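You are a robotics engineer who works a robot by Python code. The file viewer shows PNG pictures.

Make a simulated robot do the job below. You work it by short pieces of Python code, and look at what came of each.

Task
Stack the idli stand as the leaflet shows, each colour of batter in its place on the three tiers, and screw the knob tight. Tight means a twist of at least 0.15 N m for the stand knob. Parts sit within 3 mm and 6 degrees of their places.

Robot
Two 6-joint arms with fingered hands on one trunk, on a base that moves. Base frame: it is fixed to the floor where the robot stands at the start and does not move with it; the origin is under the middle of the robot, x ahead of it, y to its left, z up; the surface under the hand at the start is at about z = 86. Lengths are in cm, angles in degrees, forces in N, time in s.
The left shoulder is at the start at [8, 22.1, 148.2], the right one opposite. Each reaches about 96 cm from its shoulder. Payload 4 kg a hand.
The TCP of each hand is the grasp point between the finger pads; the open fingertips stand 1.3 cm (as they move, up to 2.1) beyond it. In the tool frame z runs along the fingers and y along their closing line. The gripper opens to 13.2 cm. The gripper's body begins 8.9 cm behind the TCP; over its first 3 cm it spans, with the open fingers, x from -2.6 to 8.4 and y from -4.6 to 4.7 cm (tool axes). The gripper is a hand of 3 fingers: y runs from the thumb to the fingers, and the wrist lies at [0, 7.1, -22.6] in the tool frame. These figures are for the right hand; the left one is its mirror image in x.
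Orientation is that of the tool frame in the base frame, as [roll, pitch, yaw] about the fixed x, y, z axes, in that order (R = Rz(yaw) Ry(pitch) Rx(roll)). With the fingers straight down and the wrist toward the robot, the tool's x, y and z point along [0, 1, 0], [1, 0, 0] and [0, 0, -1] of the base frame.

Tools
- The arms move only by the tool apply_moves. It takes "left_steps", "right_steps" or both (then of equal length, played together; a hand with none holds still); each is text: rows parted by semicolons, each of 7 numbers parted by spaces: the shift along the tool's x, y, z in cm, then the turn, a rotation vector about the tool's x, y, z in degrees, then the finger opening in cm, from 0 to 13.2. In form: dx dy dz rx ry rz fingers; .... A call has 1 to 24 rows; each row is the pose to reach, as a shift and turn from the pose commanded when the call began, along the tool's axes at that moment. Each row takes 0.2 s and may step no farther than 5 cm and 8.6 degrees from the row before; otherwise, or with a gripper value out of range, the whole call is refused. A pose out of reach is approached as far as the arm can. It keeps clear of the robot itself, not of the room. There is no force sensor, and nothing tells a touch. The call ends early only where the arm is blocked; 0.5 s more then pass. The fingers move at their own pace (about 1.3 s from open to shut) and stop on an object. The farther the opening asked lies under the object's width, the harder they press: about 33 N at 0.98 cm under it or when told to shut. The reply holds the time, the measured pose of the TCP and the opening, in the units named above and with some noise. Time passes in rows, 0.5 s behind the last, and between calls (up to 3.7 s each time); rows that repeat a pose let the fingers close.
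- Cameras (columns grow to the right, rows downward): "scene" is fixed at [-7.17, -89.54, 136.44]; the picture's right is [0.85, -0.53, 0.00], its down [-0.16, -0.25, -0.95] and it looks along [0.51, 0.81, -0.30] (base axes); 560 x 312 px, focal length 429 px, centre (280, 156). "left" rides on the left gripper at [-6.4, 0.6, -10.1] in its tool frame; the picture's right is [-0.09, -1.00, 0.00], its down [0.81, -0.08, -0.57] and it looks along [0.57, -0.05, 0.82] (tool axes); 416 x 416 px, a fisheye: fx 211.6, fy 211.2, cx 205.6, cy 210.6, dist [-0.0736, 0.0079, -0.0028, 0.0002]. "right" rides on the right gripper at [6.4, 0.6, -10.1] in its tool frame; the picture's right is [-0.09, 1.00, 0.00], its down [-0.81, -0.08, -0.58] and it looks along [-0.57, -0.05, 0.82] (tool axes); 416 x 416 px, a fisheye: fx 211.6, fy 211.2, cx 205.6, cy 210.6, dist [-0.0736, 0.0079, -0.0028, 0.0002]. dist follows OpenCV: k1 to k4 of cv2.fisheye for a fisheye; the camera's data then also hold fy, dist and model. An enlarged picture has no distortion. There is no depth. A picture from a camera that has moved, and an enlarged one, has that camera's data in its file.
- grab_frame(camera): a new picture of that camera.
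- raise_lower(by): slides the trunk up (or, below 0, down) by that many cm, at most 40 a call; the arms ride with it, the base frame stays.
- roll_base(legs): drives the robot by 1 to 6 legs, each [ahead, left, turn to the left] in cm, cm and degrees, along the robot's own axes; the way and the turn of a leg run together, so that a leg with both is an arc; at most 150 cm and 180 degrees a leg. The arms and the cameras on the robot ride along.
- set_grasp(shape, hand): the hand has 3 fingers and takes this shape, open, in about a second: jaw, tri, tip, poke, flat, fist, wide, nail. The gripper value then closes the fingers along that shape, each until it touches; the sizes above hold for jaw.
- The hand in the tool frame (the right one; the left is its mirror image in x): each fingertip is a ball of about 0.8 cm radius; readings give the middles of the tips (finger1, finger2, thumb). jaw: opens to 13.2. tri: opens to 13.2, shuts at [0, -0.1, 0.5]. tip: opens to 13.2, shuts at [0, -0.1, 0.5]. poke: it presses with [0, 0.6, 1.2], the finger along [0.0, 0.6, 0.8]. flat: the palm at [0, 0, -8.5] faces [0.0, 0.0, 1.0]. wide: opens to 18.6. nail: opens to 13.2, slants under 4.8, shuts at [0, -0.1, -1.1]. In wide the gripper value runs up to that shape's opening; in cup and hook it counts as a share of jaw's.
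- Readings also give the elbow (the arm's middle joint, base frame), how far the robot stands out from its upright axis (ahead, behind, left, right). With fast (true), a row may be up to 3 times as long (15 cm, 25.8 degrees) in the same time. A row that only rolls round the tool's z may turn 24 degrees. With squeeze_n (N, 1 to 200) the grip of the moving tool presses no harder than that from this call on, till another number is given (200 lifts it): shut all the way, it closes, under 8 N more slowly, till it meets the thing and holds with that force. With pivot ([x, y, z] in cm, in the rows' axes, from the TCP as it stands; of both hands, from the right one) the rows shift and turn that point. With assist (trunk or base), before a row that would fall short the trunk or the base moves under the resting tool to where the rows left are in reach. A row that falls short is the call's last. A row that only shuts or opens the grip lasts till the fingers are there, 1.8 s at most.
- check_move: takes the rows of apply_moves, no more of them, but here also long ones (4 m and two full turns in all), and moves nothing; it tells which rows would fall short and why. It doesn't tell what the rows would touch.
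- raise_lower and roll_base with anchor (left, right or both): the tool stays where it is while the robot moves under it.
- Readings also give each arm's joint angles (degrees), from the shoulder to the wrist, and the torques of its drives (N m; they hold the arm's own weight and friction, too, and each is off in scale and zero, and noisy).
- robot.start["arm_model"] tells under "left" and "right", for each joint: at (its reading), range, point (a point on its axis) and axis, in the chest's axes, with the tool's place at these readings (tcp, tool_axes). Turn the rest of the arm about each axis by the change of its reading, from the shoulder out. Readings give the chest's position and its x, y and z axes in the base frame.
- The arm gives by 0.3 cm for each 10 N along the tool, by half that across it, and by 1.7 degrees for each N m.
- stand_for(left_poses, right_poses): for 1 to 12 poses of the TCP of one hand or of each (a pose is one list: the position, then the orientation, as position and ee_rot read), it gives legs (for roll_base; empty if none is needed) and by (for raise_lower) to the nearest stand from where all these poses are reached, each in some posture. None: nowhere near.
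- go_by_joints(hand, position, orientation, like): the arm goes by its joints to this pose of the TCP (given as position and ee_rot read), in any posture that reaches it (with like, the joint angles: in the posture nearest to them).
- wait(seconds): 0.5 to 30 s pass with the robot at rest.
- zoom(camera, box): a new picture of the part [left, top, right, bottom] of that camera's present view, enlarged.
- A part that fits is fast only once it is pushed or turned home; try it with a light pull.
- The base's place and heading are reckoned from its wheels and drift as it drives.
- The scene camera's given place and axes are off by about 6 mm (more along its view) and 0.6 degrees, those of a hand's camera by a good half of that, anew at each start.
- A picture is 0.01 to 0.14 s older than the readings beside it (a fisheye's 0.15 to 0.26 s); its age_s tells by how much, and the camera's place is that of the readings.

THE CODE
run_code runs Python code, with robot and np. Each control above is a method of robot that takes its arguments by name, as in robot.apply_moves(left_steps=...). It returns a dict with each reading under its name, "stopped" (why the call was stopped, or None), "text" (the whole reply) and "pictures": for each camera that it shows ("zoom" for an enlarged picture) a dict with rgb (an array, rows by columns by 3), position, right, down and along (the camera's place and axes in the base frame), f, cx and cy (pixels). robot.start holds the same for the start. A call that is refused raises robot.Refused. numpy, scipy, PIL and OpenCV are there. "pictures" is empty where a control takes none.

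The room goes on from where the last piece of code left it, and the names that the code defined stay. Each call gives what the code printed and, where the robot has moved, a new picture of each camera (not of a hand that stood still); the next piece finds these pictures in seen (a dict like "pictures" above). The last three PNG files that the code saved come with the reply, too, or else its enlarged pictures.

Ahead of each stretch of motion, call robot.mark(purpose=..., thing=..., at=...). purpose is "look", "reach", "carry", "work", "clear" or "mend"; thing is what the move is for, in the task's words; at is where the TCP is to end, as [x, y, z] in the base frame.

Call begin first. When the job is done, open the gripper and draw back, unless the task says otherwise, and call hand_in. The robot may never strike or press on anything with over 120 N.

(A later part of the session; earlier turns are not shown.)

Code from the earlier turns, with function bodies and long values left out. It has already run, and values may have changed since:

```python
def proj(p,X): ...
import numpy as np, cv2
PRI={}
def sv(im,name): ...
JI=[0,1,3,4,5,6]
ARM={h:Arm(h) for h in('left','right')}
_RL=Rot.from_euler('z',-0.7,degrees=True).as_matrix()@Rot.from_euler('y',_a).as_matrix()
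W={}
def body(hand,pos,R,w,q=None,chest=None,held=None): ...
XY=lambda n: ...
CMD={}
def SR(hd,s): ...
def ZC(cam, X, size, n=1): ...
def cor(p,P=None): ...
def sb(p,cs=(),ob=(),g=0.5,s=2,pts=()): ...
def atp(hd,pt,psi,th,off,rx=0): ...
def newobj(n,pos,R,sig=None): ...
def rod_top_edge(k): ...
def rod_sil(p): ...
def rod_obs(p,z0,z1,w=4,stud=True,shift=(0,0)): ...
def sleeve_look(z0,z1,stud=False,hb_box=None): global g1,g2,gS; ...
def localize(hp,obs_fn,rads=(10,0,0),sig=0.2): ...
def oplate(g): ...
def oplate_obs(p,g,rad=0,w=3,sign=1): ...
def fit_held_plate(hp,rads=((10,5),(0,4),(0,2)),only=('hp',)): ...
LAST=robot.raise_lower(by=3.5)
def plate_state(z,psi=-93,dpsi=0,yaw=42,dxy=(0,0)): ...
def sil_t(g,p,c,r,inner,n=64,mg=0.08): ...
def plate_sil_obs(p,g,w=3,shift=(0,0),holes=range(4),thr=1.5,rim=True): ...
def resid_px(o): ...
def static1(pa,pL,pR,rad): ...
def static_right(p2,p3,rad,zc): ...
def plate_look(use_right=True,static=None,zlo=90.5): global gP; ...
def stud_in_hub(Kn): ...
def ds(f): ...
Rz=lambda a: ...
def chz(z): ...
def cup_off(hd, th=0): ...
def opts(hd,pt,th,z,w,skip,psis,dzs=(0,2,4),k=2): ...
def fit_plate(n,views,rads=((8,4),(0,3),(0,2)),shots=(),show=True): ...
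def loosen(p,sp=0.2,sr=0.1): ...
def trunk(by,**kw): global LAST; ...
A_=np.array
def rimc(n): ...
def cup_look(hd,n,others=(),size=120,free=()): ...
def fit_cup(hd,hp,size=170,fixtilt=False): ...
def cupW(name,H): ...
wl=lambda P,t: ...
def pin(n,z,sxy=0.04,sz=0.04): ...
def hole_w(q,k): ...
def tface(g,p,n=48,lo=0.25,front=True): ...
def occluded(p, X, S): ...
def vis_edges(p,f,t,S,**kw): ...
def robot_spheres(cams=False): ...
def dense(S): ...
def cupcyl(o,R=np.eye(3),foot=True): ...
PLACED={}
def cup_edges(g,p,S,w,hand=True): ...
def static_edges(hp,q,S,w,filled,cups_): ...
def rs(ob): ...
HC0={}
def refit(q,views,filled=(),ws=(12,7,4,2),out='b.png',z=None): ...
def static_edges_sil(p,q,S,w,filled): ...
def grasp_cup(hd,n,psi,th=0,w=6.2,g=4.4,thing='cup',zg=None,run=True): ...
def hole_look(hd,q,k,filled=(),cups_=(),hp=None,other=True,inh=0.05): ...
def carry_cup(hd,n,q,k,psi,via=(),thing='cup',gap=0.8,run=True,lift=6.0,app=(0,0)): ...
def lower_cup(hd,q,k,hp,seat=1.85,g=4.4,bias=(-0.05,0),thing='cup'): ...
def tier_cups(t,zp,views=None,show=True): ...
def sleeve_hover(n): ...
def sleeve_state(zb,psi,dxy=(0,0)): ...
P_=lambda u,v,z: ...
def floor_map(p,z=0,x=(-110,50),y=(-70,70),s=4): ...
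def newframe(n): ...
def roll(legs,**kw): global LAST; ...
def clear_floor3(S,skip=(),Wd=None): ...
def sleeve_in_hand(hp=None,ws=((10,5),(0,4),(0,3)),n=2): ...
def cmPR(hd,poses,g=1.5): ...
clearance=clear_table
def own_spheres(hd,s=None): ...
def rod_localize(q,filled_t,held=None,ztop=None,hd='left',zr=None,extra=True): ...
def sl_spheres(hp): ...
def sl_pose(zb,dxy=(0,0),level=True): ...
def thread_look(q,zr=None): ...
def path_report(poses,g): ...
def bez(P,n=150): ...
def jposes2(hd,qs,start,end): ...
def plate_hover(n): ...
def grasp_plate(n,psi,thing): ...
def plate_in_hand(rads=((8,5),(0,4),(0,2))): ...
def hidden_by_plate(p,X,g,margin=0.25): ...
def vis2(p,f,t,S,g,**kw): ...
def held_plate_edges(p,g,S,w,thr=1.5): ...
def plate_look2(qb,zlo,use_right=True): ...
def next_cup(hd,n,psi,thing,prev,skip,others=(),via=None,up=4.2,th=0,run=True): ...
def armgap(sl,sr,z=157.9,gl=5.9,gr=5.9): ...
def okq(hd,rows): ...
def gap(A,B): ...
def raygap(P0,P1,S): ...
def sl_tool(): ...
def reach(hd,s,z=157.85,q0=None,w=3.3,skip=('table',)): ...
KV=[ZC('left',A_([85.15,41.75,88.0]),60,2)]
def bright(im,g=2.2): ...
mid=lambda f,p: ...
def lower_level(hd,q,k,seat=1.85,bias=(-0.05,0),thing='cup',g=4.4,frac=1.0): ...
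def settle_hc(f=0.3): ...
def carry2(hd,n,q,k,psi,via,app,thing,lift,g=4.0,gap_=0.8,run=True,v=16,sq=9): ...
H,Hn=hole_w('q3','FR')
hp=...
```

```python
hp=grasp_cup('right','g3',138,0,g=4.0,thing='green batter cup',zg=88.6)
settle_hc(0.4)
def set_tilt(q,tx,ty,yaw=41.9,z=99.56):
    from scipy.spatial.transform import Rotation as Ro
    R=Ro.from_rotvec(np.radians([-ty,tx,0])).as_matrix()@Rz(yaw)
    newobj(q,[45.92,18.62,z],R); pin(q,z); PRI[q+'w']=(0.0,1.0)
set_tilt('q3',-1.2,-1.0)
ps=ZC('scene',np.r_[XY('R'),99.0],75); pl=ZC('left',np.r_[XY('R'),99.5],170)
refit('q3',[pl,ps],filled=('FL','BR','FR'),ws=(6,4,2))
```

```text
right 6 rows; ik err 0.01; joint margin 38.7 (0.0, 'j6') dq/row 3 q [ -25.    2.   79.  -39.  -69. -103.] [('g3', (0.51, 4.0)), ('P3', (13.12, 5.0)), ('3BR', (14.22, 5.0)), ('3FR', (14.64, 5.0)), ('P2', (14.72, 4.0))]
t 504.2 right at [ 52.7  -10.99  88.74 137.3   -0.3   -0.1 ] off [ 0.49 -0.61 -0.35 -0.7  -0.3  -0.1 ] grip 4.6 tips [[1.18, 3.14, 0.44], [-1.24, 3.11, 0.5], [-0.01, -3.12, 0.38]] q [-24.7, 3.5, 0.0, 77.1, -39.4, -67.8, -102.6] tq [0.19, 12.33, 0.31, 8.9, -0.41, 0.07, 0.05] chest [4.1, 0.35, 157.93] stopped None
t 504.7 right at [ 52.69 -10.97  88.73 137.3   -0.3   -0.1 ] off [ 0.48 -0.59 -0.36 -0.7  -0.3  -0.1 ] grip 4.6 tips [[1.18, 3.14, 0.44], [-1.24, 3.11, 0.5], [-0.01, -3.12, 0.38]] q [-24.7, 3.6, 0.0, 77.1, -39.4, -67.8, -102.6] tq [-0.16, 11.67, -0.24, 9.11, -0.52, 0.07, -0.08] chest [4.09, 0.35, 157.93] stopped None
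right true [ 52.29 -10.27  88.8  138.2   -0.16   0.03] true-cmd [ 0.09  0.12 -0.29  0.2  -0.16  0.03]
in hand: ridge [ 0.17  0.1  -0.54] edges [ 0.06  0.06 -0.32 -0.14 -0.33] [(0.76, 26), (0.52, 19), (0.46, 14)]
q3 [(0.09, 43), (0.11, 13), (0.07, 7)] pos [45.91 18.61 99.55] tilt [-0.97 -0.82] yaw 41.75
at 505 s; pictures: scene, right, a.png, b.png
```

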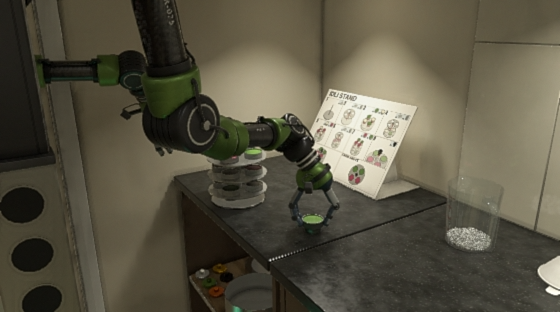

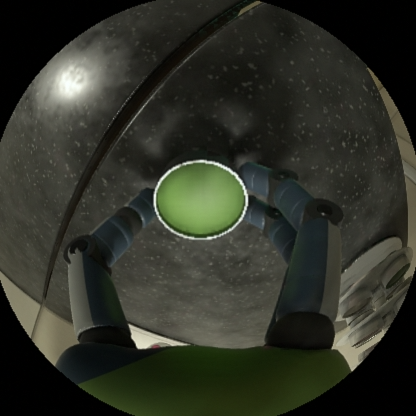

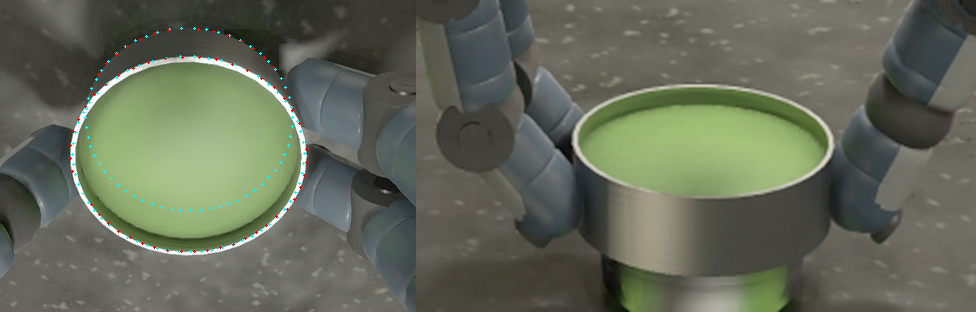

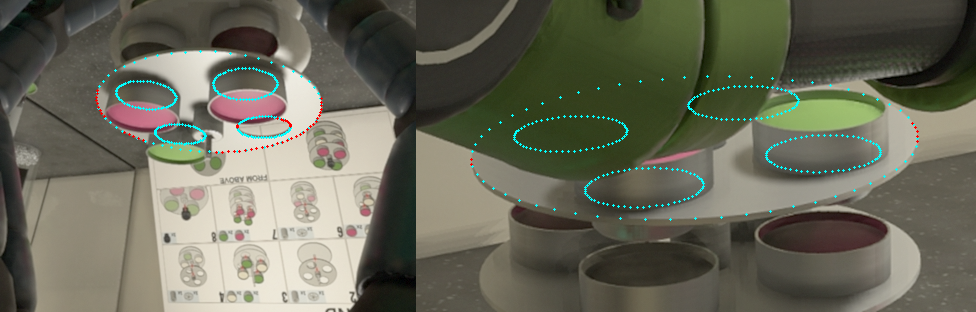

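```python
v=list(HC0['v']); v[0]=0.1; v[2]=-0.45; HC0['v']=tuple(v); settle_hc(1.0)
rows=carry2('right','g3','q3','BL',127,[(0.45,[56.0,6.0,104.5]),(0.8,[55.0,18.0,106.6])],(0.7,0.0),'green batter cup',3.0,gap_=0.9)
print(LAST['right_grip_width'])
hp=hole_look('right','q3','BL',filled=('FL','BR','FR'),cups_=(),other=True,inh=0.1)
```

```text
right 19 rows; ik err 0.01; joint margin 12.4 (15.0, 'j6') dq/row 6 q [ -56.   38.   51.  -38. -101.  -75.] [('held-P3', (0.6, 18.0)), ('3FL', (1.84, 18.0)), ('held-3BR', (1.9, 12.0)), ('3BR', (2.19, 18.0)), ('P3', (2.43, 18.0))]
t 509.6 right at [ 50.8   21.69 103.38 126.4   -0.1   -0.3 ] off [ 0.82 -0.46  0.02 -0.6   0.1  -0.19] grip 4.61 tips [[1.18, 3.14, 0.44], [-1.12, 2.97, 0.56], [-0.01, -3.12, 0.38]] q [-55.5, 38.2, 0.0, 50.2, -38.0, -100.3, -74.8] tq [0.28, 24.48, -1.12, 10.95, -0.79, -0.18, -0.21] chest [4.01, 0.41, 157.84] stopped None
t 510.1 right at [ 50.79  21.66 103.38 126.3   -0.1   -0.3 ] off [ 0.81 -0.49  0.02 -0.7   0.1  -0.19] grip 4.61 tips [[1.18, 3.14, 0.44], [-1.12, 2.97, 0.56], [-0.01, -3.12, 0.38]] q [-55.5, 38.2, 0.0, 50.3, -38.0, -100.4, -74.9] tq [0.56, 25.52, 0.15, 9.74, -0.62, -0.21, 0.07] chest [4.01, 0.42, 157.84] stopped None
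4.61
cup [(1.6, 20), (2.21, 7), (1.07, 8)] scene [(0.58, 20), (1.06, 17), (1.06, 12), (1.39, 9), (2.07, 6), (3.61, 10)] static [(1.16, 12), (0.35, 15)] [(1.36, 16)] other [(0.52, 16), (0.31, 12), (0.97, 8), (0.6, 19), (0.54, 9), (0.55, 6)] [(0.4, 19), (0.43, 14)]
in hand [-0.   -0.01  0.21 -0.56 -0.2 ] was [ 0.1   0.06 -0.45 -0.06 -0.13] shot [-0.02  0.36 -0.58  0.3   0.35  0.27]
right true [ 49.98  22.02 104.12 126.93  -0.36  -0.7 ] true-cmd [-0.   -0.13  0.75 -0.07 -0.16 -0.59]
foot - hole [ 0.09 -0.13  0.99] rim above plate 4.24 tilt [0.5 0.1] nominal - hole [-0.01  0.01]
at 510 s; pictures: scene, right, a.png, b.png
```

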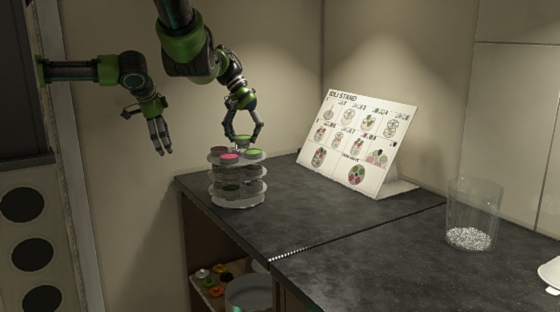

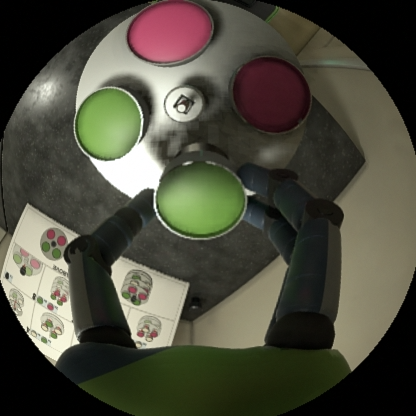

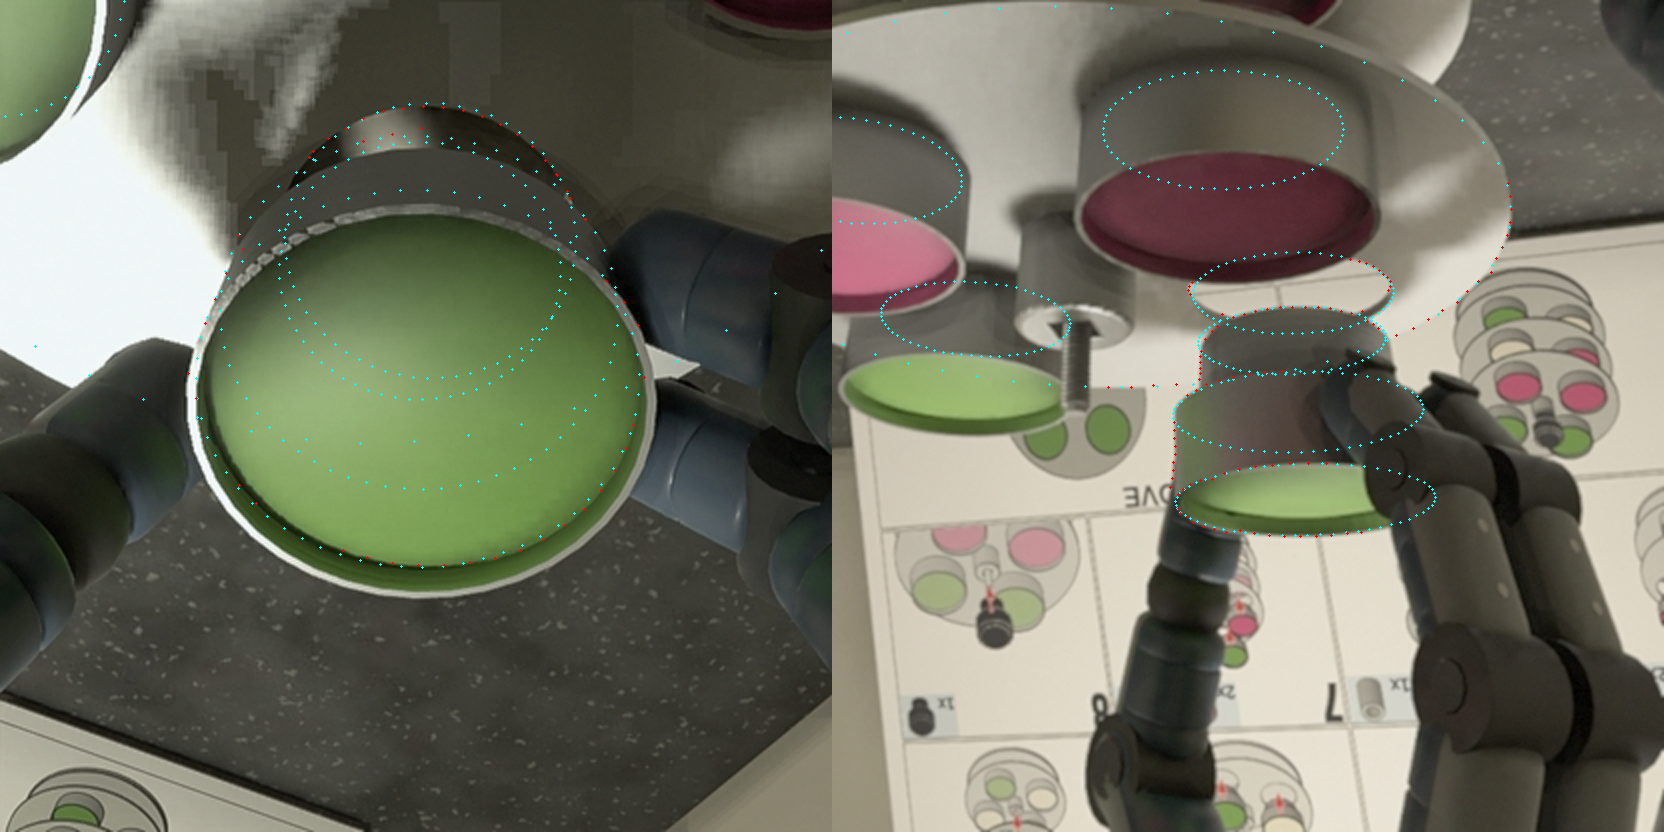

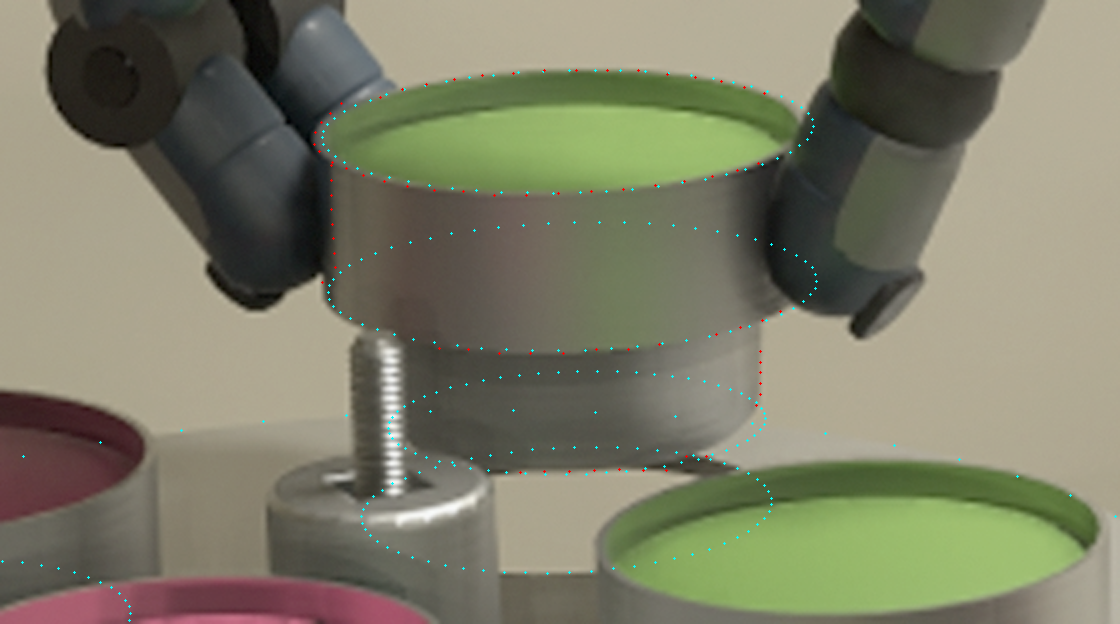

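```python
CMD['right']=rows[-1][:6].copy()
HC0['v']=(0.12,0.05,-0.5,-0.4,-0.3)
hp=hole_look('right','q3','BL',filled=('FL','BR','FR'),cups_=(),other=True,inh=0.03)
```

```text
cup [(0.77, 25), (2.25, 9), (1.42, 14)] scene [(0.48, 21), (0.87, 17), (1.27, 12), (1.31, 10), (1.44, 6), (4.13, 5)] static [(0.44, 64), (0.42, 15)] [(0.7, 16)] other [(0.32, 15), (0.63, 11), (0.81, 8), (0.99, 18), (0.45, 9), (0.31, 6)] [(0.3, 19), (0.74, 14)]
in hand [ 0.05  0.06 -0.46 -0.78 -0.08] was [ 0.12  0.05 -0.5  -0.4  -0.3 ] shot [-0.02  0.01  0.08 -0.03  0.39  0.37]
right true [ 50.09  22.12 103.41 126.87  -0.02  -0.76] true-cmd [ 0.12 -0.03  0.05 -0.13  0.18 -0.65]
foot - hole [ 0.13 -0.02  0.96] rim above plate 4.21 tilt [0.4 0.1] nominal - hole [-0.01  0.01]
at 510 s; pictures: a.png, b.png
```

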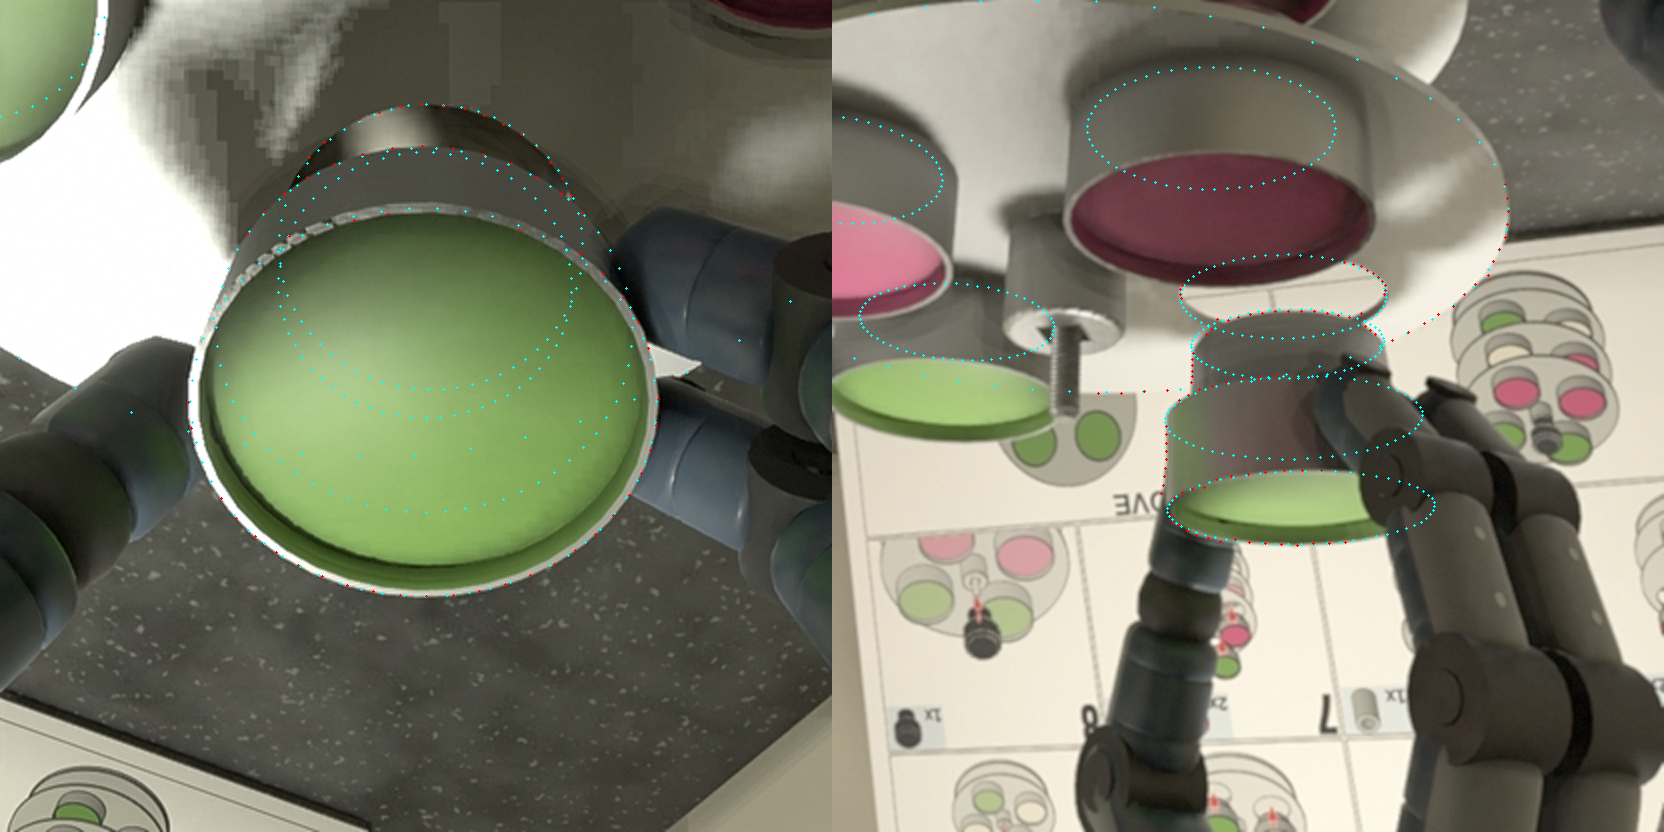

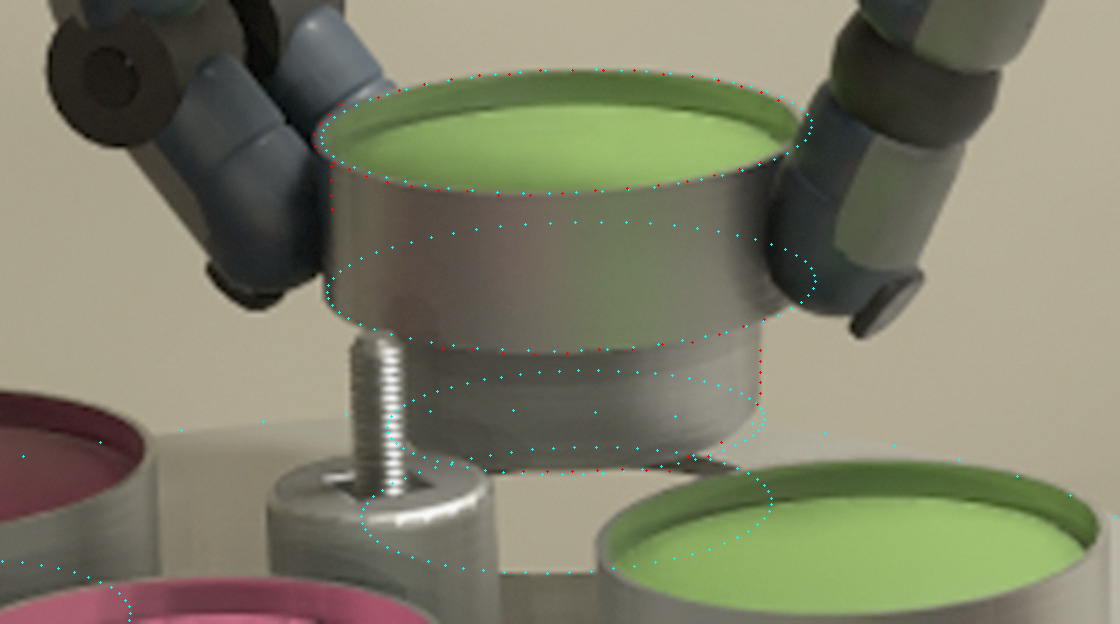

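```python
lower_cup('right','q3','BL',hp,seat=1.85,g=4.0,bias=(0.0,0.04),thing='green batter cup')
```

```text
shift [-0.14  0.06] down 2.36 6
t 511.7 right at [ 50.61  21.59 101.06 126.3   -0.1   -0.3 ] off [ 0.66 -0.59  0.01 -0.57 -0.08  0.46] grip 4.61 tips [[1.18, 3.14, 0.44], [-1.12, 2.97, 0.56], [-0.01, -3.12, 0.38]] q [-55.6, 39.1, 0.0, 44.8, -37.6, -96.8, -71.9] tq [0.92, 24.12, -0.94, 9.76, -0.67, -0.13, -0.04] chest [4.01, 0.42, 157.84] stopped None
t 512.2 right at [ 50.65  21.61 101.06 126.4   -0.1   -0.3 ] off [ 0.7  -0.57  0.01 -0.47 -0.08  0.46] grip 4.61 tips [[1.18, 3.14, 0.44], [-1.12, 2.97, 0.56], [-0.01, -3.12, 0.38]] q [-55.5, 39.2, 0.0, 44.6, -37.6, -96.7, -71.9] tq [0.37, 25.93, -0.93, 8.26, -0.66, -0.24, -0.12] chest [4.01, 0.42, 157.84] stopped None
rim - hole by readings [ 0.19 -0.03  1.92]
at 512 s; pictures: scene, right, a.png
```

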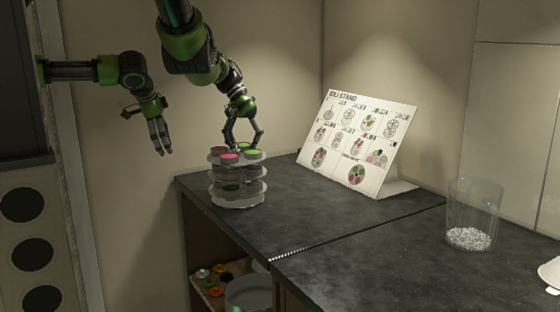

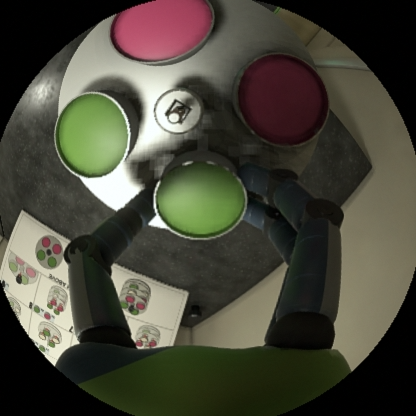

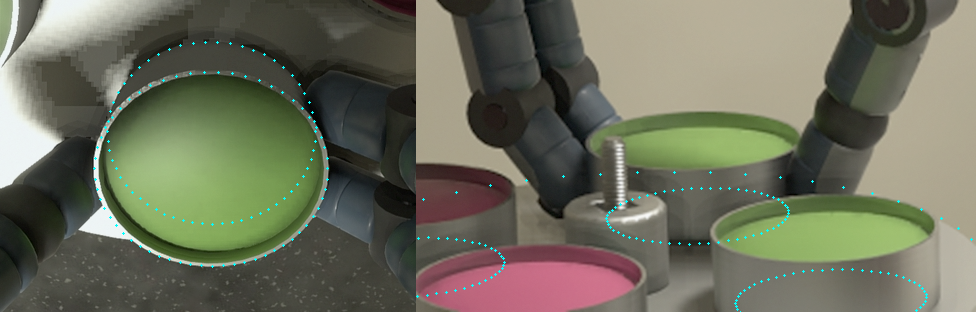

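```python
m=robot.start['arm_model']['left']
print(m if len(str(m))<3000 else m.keys())
print([a for a in dir(ARM['left']) if not a.startswith('_')],JI)
for k in KV: print({a:(np.round(k[a],2) if not isinstance(k[a],(str,list,dict)) else k[a]) for a in k if a not in ('rgb','R0')}, k['rgb'].shape)
import cv2
def up(im,s=2): return cv2.resize(im,None,fx=s,fy=s,interpolation=cv2.INTER_CUBIC)
sv(np.hstack([up(bright(k['rgb'][60:320,20:330],2.0),3) for k in KV]),'b.png')
```

```text
{'at': [0.0, 36.61, 0.0, 62.85, 0.0, -110.64, 0.0], 'range': [[-107.0, 107.0], [-66.0, 124.0], [0.0, 0.0], [2.0, 147.0], [-164.0, 164.0], [-115.0, 115.0], [-172.0, 172.0]], 'point': [[7.37, 22.04, 10.41], [7.41, 22.04, 0.05], [14.16, 22.05, -8.95], [32.93, 22.05, -27.69], [44.36, 22.05, -29.59], [67.29, 22.05, -25.67], [65.96, 22.05, -32.54]], 'axis': [[-0.0039, -0.0003, 1.0], [0.0, -1.0, -0.0003], [0.0, 0.0, 0.0], [0.0, -1.0, -0.0003], [-0.9857, 0.0, -0.1683], [0.0, -1.0, -0.0003], [0.19, -0.0003, 0.9818]], 'slides': [False, False, False, False, False, False, False], 'tcp': [72.06, 22.06, -48.83], 'tool_axes': [[0.0, 1.0, 0.0003], [0.8742, -0.0001, 0.4855], [0.4855, 0.0003, -0.8742]]}
['R', 'any', 'ax', 'fk', 'hand', 'ik', 'lim', 'margin', 'pt', 'q0', 'tcp'] [0, 1, 3, 4, 5, 6]
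{'position': array([ 65.76,  39.48, 103.02]), 'right': array([ 0.68,  0.73, -0.  ]), 'down': array([ 0.6 , -0.56,  0.57]), 'along': array([ 0.41, -0.39, -0.82]), 'f': np.float64(777.9), 'cx': np.float64(-403.9), 'cy': np.float64(74.5), 'age_s': np.float64(0.23), 'cam': 'left', 'shot': 's143'} (416, 416, 3)
{'position': array([65.61, 39.52, 98.11]), 'right': array([0.69, 0.72, 0.  ]), 'down': array([ 0.59, -0.57,  0.57]), 'along': array([ 0.42, -0.39, -0.82]), 'f': np.float64(556.7), 'cx': np.float64(-356.5), 'cy': np.float64(-12.0), 'age_s': np.float64(0.25), 'cam': 'left', 'shot': 's144'} (416, 416, 3)
at 512 s; pictures: b.png
```

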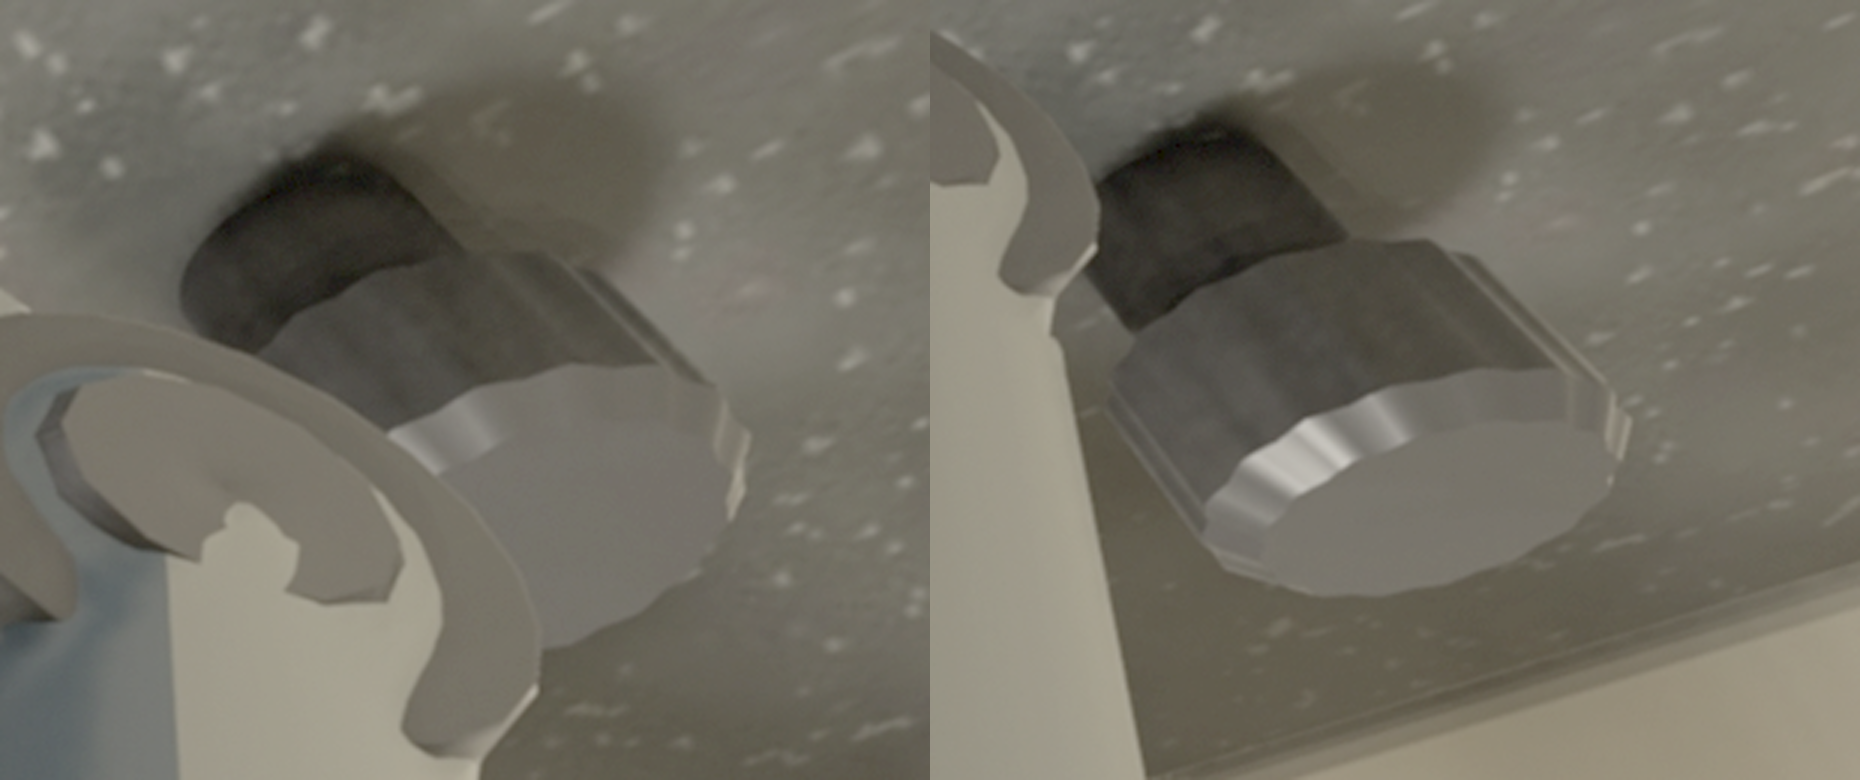

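```python
from scipy.optimize import least_squares
def U(pts,off): return (A_(pts,).astype(float)-[off,0]+0.5)/3-0.5+[20,60]
KP=[(0,'sb',U([(181,290),(200,240),(250,195),(300,165),(340,152),(380,168)],0)),
    (0,'hb',U([(265,348),(330,297),(380,270),(465,252),(550,252)],0)),
    (0,'ht',U([(392,430),(470,388),(570,365),(660,366),(720,395),(750,435)],0)),
    (0,'tp',U([(440,470),(500,440),(590,418),(680,430),(725,470),(725,530),(690,575),(620,620),(555,647)],0)),
    (1,'sb',U([(1100,185),(1150,148),(1200,125),(1235,124)],930)),
    (1,'hb',U([(1110,385),(1140,330),(1200,290),(1270,258),(1345,240),(1428,240),(1475,257)],930)),
    (1,'ht',U([(1203,525),(1240,465),(1300,422),(1390,385),(1480,370),(1560,370),(1610,390),(1630,420)],930)),
    (1,'tp',U([(1268,545),(1300,495),(1350,462),(1420,437),(1500,422),(1570,425),(1612,455),(1605,495),(1550,540),(1470,578),(1380,596),(1300,590)],930))]
tt=np.linspace(0,2*np.pi,720)
def circ3(x,y,z,r): return np.c_[x+r*np.cos(tt),y+r*np.sin(tt),np.full_like(tt,z)]
KC=[cor(k) for k in KV]
def kres(p):
    x,y,rs_,rh,rt,zb,zh,zt=p; d={'sb':(86.07,rs_),'hb':(zb,rh),'ht':(zh,rh),'tp':(zt,rt)}; out=[]
    for i,n,uv in KP:
        P=proj(KC[i],circ3(x,y,*d[n])); out+=list(np.linalg.norm(P[None]-uv[:,None],axis=-1).min(1))
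    return A_(out)
r=least_squares(kres,[85.15,41.75,0.95,1.5,1.25,87.8,89.1,89.4]); print(r.x.round(2),np.sqrt((r.fun**2).mean()))
KN=r.x
```

```text
[85.35 41.54  1.22  1.7   1.39 87.83 89.22 89.53] 1.340284731313996
at 512 s; pictures: none, as the robot has not moved
```

```python
H,Hn=hole_w('q3','BL'); PLACED['3BL']=np.r_[H[:2],99.54+1.8]; cupW('3BL',np.r_[H[:2],99.54])
W.pop('g2',None); W['knob']=[(85.35,41.54,1.22,86.06,87.85),(85.35,41.54,1.72,87.8,89.53)]
print(W.keys())
OFFK=A_([0,0.13,0.47]); KPt=A_([85.35,41.54,88.55])
res=[]
for z in (126,130,134,138,142):
  for th in (0,4,8,12,16,20,24):
    for rx in (-10,-5,0,5,10):
      for psi in range(-165,-75,7):
        s=atp('left',KPt,psi,th,OFFK,rx); R=SR('left',s)
        q,e=ARM['left'].ik(s[:3],R,A_([12,55,35,-35,-60,-115.]),chz(z),clip=False)
        if e>0.05 or q[2]<20 or ARM['left'].margin(q).min()<4: continue
        c=clearance(body('left',s[:3],R,4.6,q,chz(z)),('table','knob'))
        res.append((z,th,rx,psi,round(min(c.values()),2),min(c,key=c.get),q.round(0)))
print(len(res))
for th in (0,4,8,12,16,20,24):
    rr_=sorted([r for r in res if r[1]==th],key=lambda r:-r[4])
    print(th,rr_[:3]); print('   rx0',[r for r in rr_ if r[2]==0][:2])
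```

```text
dict_keys(['rod', 'base', 'knob', 'glass', 'sl', 'P1', '1BL', '1BR', '1FR', '1FL', 'sl2', 'P2', '2FL', '2BR', '2FR', '2BL', 'sl3', 'P3', '3FL', '3BR', '3FR', '3BL'])
772
0 [(130, 0, 10, -151, np.float64(-0.12), 'lwall', array([  13.,   50.,   48.,  -16.,  -51., -159.])), (134, 0, 10, -151, np.float64(-0.12), 'lwall', array([  13.,   50.,   41.,  -18.,  -44., -156.])), (138, 0, 10, -151, np.float64(-0.12), 'lwall', array([  13.,   53.,   29.,  -22.,  -36., -151.]))]
   rx0 [(126, 0, 0, -144, np.float64(-0.58), 'lwall', array([  13.,   64.,   31.,  -17.,  -58., -153.])), (126, 0, 0, -137, np.float64(-0.73), 'leaflet', array([  12.,   66.,   27.,  -23.,  -59., -143.]))]
4 [(130, 4, 10, -144, np.float64(-0.47), 'leaflet', array([  13.,   50.,   49.,  -19.,  -52., -150.])), (134, 4, 10, -144, np.float64(-0.47), 'leaflet', array([  13.,   50.,   42.,  -21.,  -46., -146.])), (138, 4, 10, -144, np.float64(-0.47), 'leaflet', array([  13.,   52.,   31.,  -25.,  -37., -141.]))]
   rx0 [(126, 4, 0, -137, np.float64(-0.58), 'leaflet', array([  13.,   62.,   35.,  -18.,  -60., -145.])), (130, 4, 0, -137, np.float64(-0.58), 'leaflet', array([  13.,   63.,   25.,  -20.,  -53., -142.]))]
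8 [(130, 8, 10, -144, np.float64(-0.6), 'lwall', array([  14.,   48.,   51.,  -15.,  -51., -150.])), (134, 8, 10, -144, np.float64(-0.6), 'lwall', array([  14.,   48.,   45.,  -17.,  -45., -148.])), (138, 8, 10, -144, np.float64(-0.6), 'lwall', array([  14.,   50.,   35.,  -20.,  -37., -144.]))]
   rx0 [(126, 8, 0, -130, np.float64(-0.74), 'leaflet', array([  14.,   59.,   39.,  -19.,  -63., -138.])), (130, 8, 0, -130, np.float64(-0.74), 'leaflet', array([  14.,   60.,   32.,  -21.,  -56., -135.]))]
12 [(130, 12, 10, -137, np.float64(-0.69), 'leaflet', array([  14.,   47.,   53.,  -19.,  -52., -140.])), (134, 12, 10, -137, np.float64(-0.69), 'leaflet', array([  14.,   47.,   47.,  -21.,  -46., -138.])), (138, 12, 10, -137, np.float64(-0.69), 'leaflet', array([  14.,   48.,   37.,  -24.,  -39., -133.]))]
   rx0 [(126, 12, 0, -130, np.float64(-0.74), 'lwall', array([  15.,   56.,   44.,  -16.,  -62., -138.])), (130, 12, 0, -130, np.float64(-0.74), 'lwall', array([  15.,   56.,   38.,  -17.,  -56., -136.]))]
16 [(130, 16, 10, -137, np.float64(-0.66), 'lwall', array([  15.,   46.,   55.,  -15.,  -51., -141.])), (134, 16, 10, -137, np.float64(-0.66), 'lwall', array([  15.,   45.,   49.,  -17.,  -45., -138.])), (138, 16, 10, -137, np.float64(-0.66), 'lwall', array([  15.,   46.,   41.,  -19.,  -38., -135.]))]
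   rx0 [(126, 16, 0, -123, np.float64(-0.76), 'leaflet', array([  15.,   54.,   49.,  -18.,  -64., -130.])), (130, 16, 0, -123, np.float64(-0.76), 'leaflet', array([  15.,   53.,   44.,  -19.,  -58., -128.]))]
20 [(130, 20, 5, -130, np.float64(-0.76), 'lwall', array([  16.,   47.,   53.,  -14.,  -54., -134.])), (134, 20, 5, -130, np.float64(-0.76), 'lwall', array([  16.,   47.,   47.,  -15.,  -48., -132.])), (138, 20, 5, -130, np.float64(-0.76), 'lwall', array([  16.,   48.,   37.,  -18.,  -40., -129.]))]
   rx0 [(130, 20, 0, -116, np.float64(-0.84), 'leaflet', array([  15.,   50.,   49.,  -21.,  -60., -119.])), (134, 20, 0, -116, np.float64(-0.84), 'leaflet', array([  15.,   50.,   42.,  -23.,  -54., -116.]))]
24 [(134, 24, 10, -130, np.float64(-0.74), 'leaflet', array([  16.,   42.,   54.,  -18.,  -44., -128.])), (138, 24, 10, -130, np.float64(-0.74), 'leaflet', array([  16.,   42.,   46.,  -21.,  -38., -124.])), (142, 24, 10, -130, np.float64(-0.74), 'leaflet', array([  16.,   45.,   35.,  -26.,  -29., -118.]))]
   rx0 [(130, 24, 0, -116, np.float64(-0.81), 'leaflet', array([  16.,   47.,   53.,  -19.,  -58., -119.])), (134, 24, 0, -116, np.float64(-0.81), 'leaflet', array([  16.,   47.,   46.,  -20.,  -52., -117.]))]
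at 512 s; pictures: none, as the robot has not moved
```

```python
print(ds(clearance)); print(ds(body))
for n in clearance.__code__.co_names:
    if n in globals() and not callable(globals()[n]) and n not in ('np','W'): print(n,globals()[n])
for n in body.__code__.co_names:
    if n in globals() and n not in ('np','W','ARM'): print(n, ds(globals()[n]) if callable(globals()[n]) else globals()[n])
pr=ZC('right',A_([86,38,92.]),130,2); ps=ZC('scene',A_([88,30,98.]),150,2)
sv(np.hstack([sb(pr,[],[],g=0.6,s=2)[104:728],sb(ps,[],[],g=0.6,s=2)]),'b.png')
```

```text
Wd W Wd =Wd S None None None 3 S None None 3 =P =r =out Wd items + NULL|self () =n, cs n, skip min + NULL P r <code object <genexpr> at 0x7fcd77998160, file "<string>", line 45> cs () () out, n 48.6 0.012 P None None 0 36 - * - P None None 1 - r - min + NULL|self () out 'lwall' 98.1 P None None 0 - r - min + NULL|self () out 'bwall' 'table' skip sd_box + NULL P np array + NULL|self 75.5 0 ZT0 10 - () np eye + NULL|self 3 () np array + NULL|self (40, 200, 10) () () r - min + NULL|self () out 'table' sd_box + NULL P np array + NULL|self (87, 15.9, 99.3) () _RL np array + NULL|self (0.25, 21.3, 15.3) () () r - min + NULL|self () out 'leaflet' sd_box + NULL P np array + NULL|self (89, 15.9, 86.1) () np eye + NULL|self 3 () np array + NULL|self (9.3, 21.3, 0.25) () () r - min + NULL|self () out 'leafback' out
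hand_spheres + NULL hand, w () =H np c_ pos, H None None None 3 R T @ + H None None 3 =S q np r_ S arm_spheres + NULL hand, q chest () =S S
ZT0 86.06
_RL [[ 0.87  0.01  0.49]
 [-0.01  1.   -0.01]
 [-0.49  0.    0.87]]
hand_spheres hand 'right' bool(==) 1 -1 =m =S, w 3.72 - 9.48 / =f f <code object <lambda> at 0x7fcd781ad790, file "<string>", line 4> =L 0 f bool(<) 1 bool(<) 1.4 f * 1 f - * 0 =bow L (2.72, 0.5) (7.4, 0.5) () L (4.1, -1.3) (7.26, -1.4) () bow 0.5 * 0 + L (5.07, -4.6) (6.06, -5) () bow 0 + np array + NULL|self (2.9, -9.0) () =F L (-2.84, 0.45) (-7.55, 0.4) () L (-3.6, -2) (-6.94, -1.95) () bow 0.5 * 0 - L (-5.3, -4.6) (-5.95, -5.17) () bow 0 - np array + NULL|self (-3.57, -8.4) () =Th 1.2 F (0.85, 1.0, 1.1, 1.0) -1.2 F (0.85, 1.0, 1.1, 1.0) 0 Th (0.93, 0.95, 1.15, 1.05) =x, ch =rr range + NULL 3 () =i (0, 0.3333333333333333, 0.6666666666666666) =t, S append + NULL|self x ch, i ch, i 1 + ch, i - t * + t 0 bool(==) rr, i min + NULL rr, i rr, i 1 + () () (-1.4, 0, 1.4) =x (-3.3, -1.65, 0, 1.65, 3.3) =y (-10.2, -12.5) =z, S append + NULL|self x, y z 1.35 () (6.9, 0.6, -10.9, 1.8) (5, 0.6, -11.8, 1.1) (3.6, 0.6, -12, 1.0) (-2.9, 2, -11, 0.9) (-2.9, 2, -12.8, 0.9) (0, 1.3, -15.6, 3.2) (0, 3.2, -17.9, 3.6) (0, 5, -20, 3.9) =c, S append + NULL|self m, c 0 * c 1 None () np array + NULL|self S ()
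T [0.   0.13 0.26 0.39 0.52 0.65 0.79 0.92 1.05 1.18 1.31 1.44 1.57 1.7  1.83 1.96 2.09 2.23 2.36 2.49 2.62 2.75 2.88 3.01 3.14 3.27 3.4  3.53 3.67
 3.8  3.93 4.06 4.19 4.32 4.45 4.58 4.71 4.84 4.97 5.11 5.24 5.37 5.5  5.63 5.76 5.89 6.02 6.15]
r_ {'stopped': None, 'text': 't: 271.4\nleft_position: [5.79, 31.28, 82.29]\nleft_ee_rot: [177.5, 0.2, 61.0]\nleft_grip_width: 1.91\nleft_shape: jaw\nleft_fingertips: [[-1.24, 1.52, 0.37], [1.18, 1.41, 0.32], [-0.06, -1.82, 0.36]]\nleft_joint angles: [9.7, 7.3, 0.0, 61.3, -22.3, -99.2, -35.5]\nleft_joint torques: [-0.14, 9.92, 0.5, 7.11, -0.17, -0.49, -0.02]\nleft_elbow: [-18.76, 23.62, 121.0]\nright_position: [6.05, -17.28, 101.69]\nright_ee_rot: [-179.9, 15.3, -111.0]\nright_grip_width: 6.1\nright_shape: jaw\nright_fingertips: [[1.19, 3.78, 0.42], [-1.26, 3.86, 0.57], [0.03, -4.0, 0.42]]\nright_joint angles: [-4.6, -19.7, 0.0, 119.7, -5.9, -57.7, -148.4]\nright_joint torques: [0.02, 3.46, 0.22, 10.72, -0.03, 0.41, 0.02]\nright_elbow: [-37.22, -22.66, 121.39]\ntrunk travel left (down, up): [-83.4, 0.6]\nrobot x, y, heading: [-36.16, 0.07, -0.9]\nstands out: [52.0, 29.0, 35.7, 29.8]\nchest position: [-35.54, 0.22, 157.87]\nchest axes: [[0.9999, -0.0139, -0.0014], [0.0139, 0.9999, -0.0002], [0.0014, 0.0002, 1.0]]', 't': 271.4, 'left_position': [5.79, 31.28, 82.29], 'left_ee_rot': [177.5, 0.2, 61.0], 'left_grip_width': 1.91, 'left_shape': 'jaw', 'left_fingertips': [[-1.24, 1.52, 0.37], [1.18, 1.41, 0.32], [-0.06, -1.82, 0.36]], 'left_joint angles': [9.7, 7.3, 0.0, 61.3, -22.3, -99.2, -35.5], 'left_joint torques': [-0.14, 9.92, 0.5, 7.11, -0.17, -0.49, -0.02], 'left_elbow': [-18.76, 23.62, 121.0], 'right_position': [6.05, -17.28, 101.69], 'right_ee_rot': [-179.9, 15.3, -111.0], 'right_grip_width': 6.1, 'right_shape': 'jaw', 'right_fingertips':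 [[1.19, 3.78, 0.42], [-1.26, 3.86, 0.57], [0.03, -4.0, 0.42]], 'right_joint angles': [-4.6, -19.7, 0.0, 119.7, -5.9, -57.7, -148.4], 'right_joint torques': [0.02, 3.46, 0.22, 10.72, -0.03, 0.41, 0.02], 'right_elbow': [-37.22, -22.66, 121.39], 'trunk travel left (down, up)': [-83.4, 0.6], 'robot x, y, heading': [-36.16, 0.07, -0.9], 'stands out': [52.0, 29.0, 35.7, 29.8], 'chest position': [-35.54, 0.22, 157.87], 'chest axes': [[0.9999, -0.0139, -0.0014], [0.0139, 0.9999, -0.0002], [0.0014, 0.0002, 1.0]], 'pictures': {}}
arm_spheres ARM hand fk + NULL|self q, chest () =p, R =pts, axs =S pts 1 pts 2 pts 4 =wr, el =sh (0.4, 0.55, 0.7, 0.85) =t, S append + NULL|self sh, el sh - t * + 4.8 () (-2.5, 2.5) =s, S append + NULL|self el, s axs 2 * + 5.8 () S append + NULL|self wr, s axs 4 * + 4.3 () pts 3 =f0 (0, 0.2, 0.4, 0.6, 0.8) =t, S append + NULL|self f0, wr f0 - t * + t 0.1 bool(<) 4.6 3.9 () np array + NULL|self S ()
at 512 s; pictures: b.png
```

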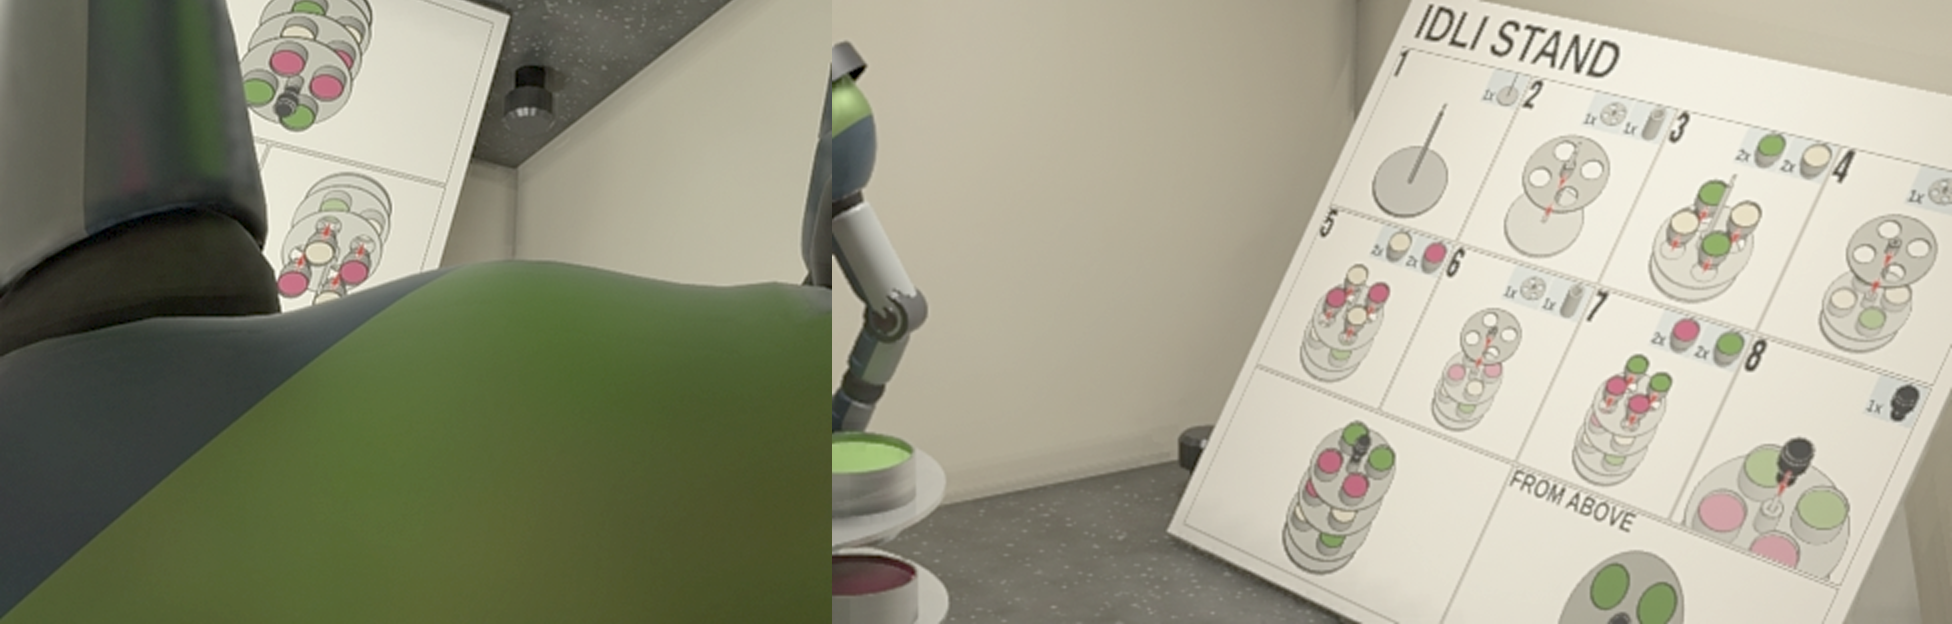

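```python
pr=ZC('right',A_([86,40,90.]),75,3); prc=cor(pr)
ps=ZC('scene',A_([84,38,92.]),70,3); psc=cor(ps)
def grid(im,s=2,step=50,g=0.6):
    a=np.ascontiguousarray(up((255*(im/255.)**g).astype(np.uint8),s))
    for x in range(0,im.shape[1],step): cv2.line(a,(x*s,0),(x*s,8),(255,0,0),1); cv2.putText(a,str(x),(x*s+2,20),0,0.4,(255,0,0),1)
    for y in range(0,im.shape[0],step): cv2.line(a,(0,y*s),(8,y*s),(255,0,0),1); cv2.putText(a,str(y),(10,y*s+4),0,0.4,(255,0,0),1)
    return a
def draw(a,p,X,s=2,c=(0,255,255)):
    for u,v in proj(p,A_(X)):
        if np.isfinite(u+v) and abs(u)<3000 and abs(v)<3000: cv2.circle(a,(int(round((u+0.5)*s-0.5)),int(round((v+0.5)*s-0.5))),1,c,-1)
    return a
def seg(a,b,n=40): return A_(a)+(A_(b)-A_(a))*np.linspace(0,1,n)[:,None]
def lf(u,v,w): return A_([87,15.9,99.3])+_RL@A_([u,v,w])
def knobm(p=None):
    x,y,rs_,rh,rt,zb,zh,zt=KN if p is None else p
    return np.concatenate([circ3(x,y,z,r)[::24] for z,r in ((86.07,rs_),(zb,rh),(zh,rh),(zt,rt))])
MOD=lambda: np.r_[seg(lf(0,21.0,-15.3),lf(0,21.0,15.3)),seg(lf(0,21.0,-15.3),lf(0,10,-15.3),15),seg([60,48.3,86.07],[98.1,47.85,86.07]),seg([98.1,47.85,86.07],[98.1,47.85,110],20),knobm()]
sv(draw(grid(pr['rgb']),prc,MOD()),'a.png'); sv(draw(grid(ps['rgb']),psc,MOD()),'b.png')
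print(lf(0,21,-15.3),lf(0,21,15.3))
```

```text
[79.84 36.99 85.92] [ 94.68  36.81 112.68]
at 512 s; pictures: a.png, b.png
```

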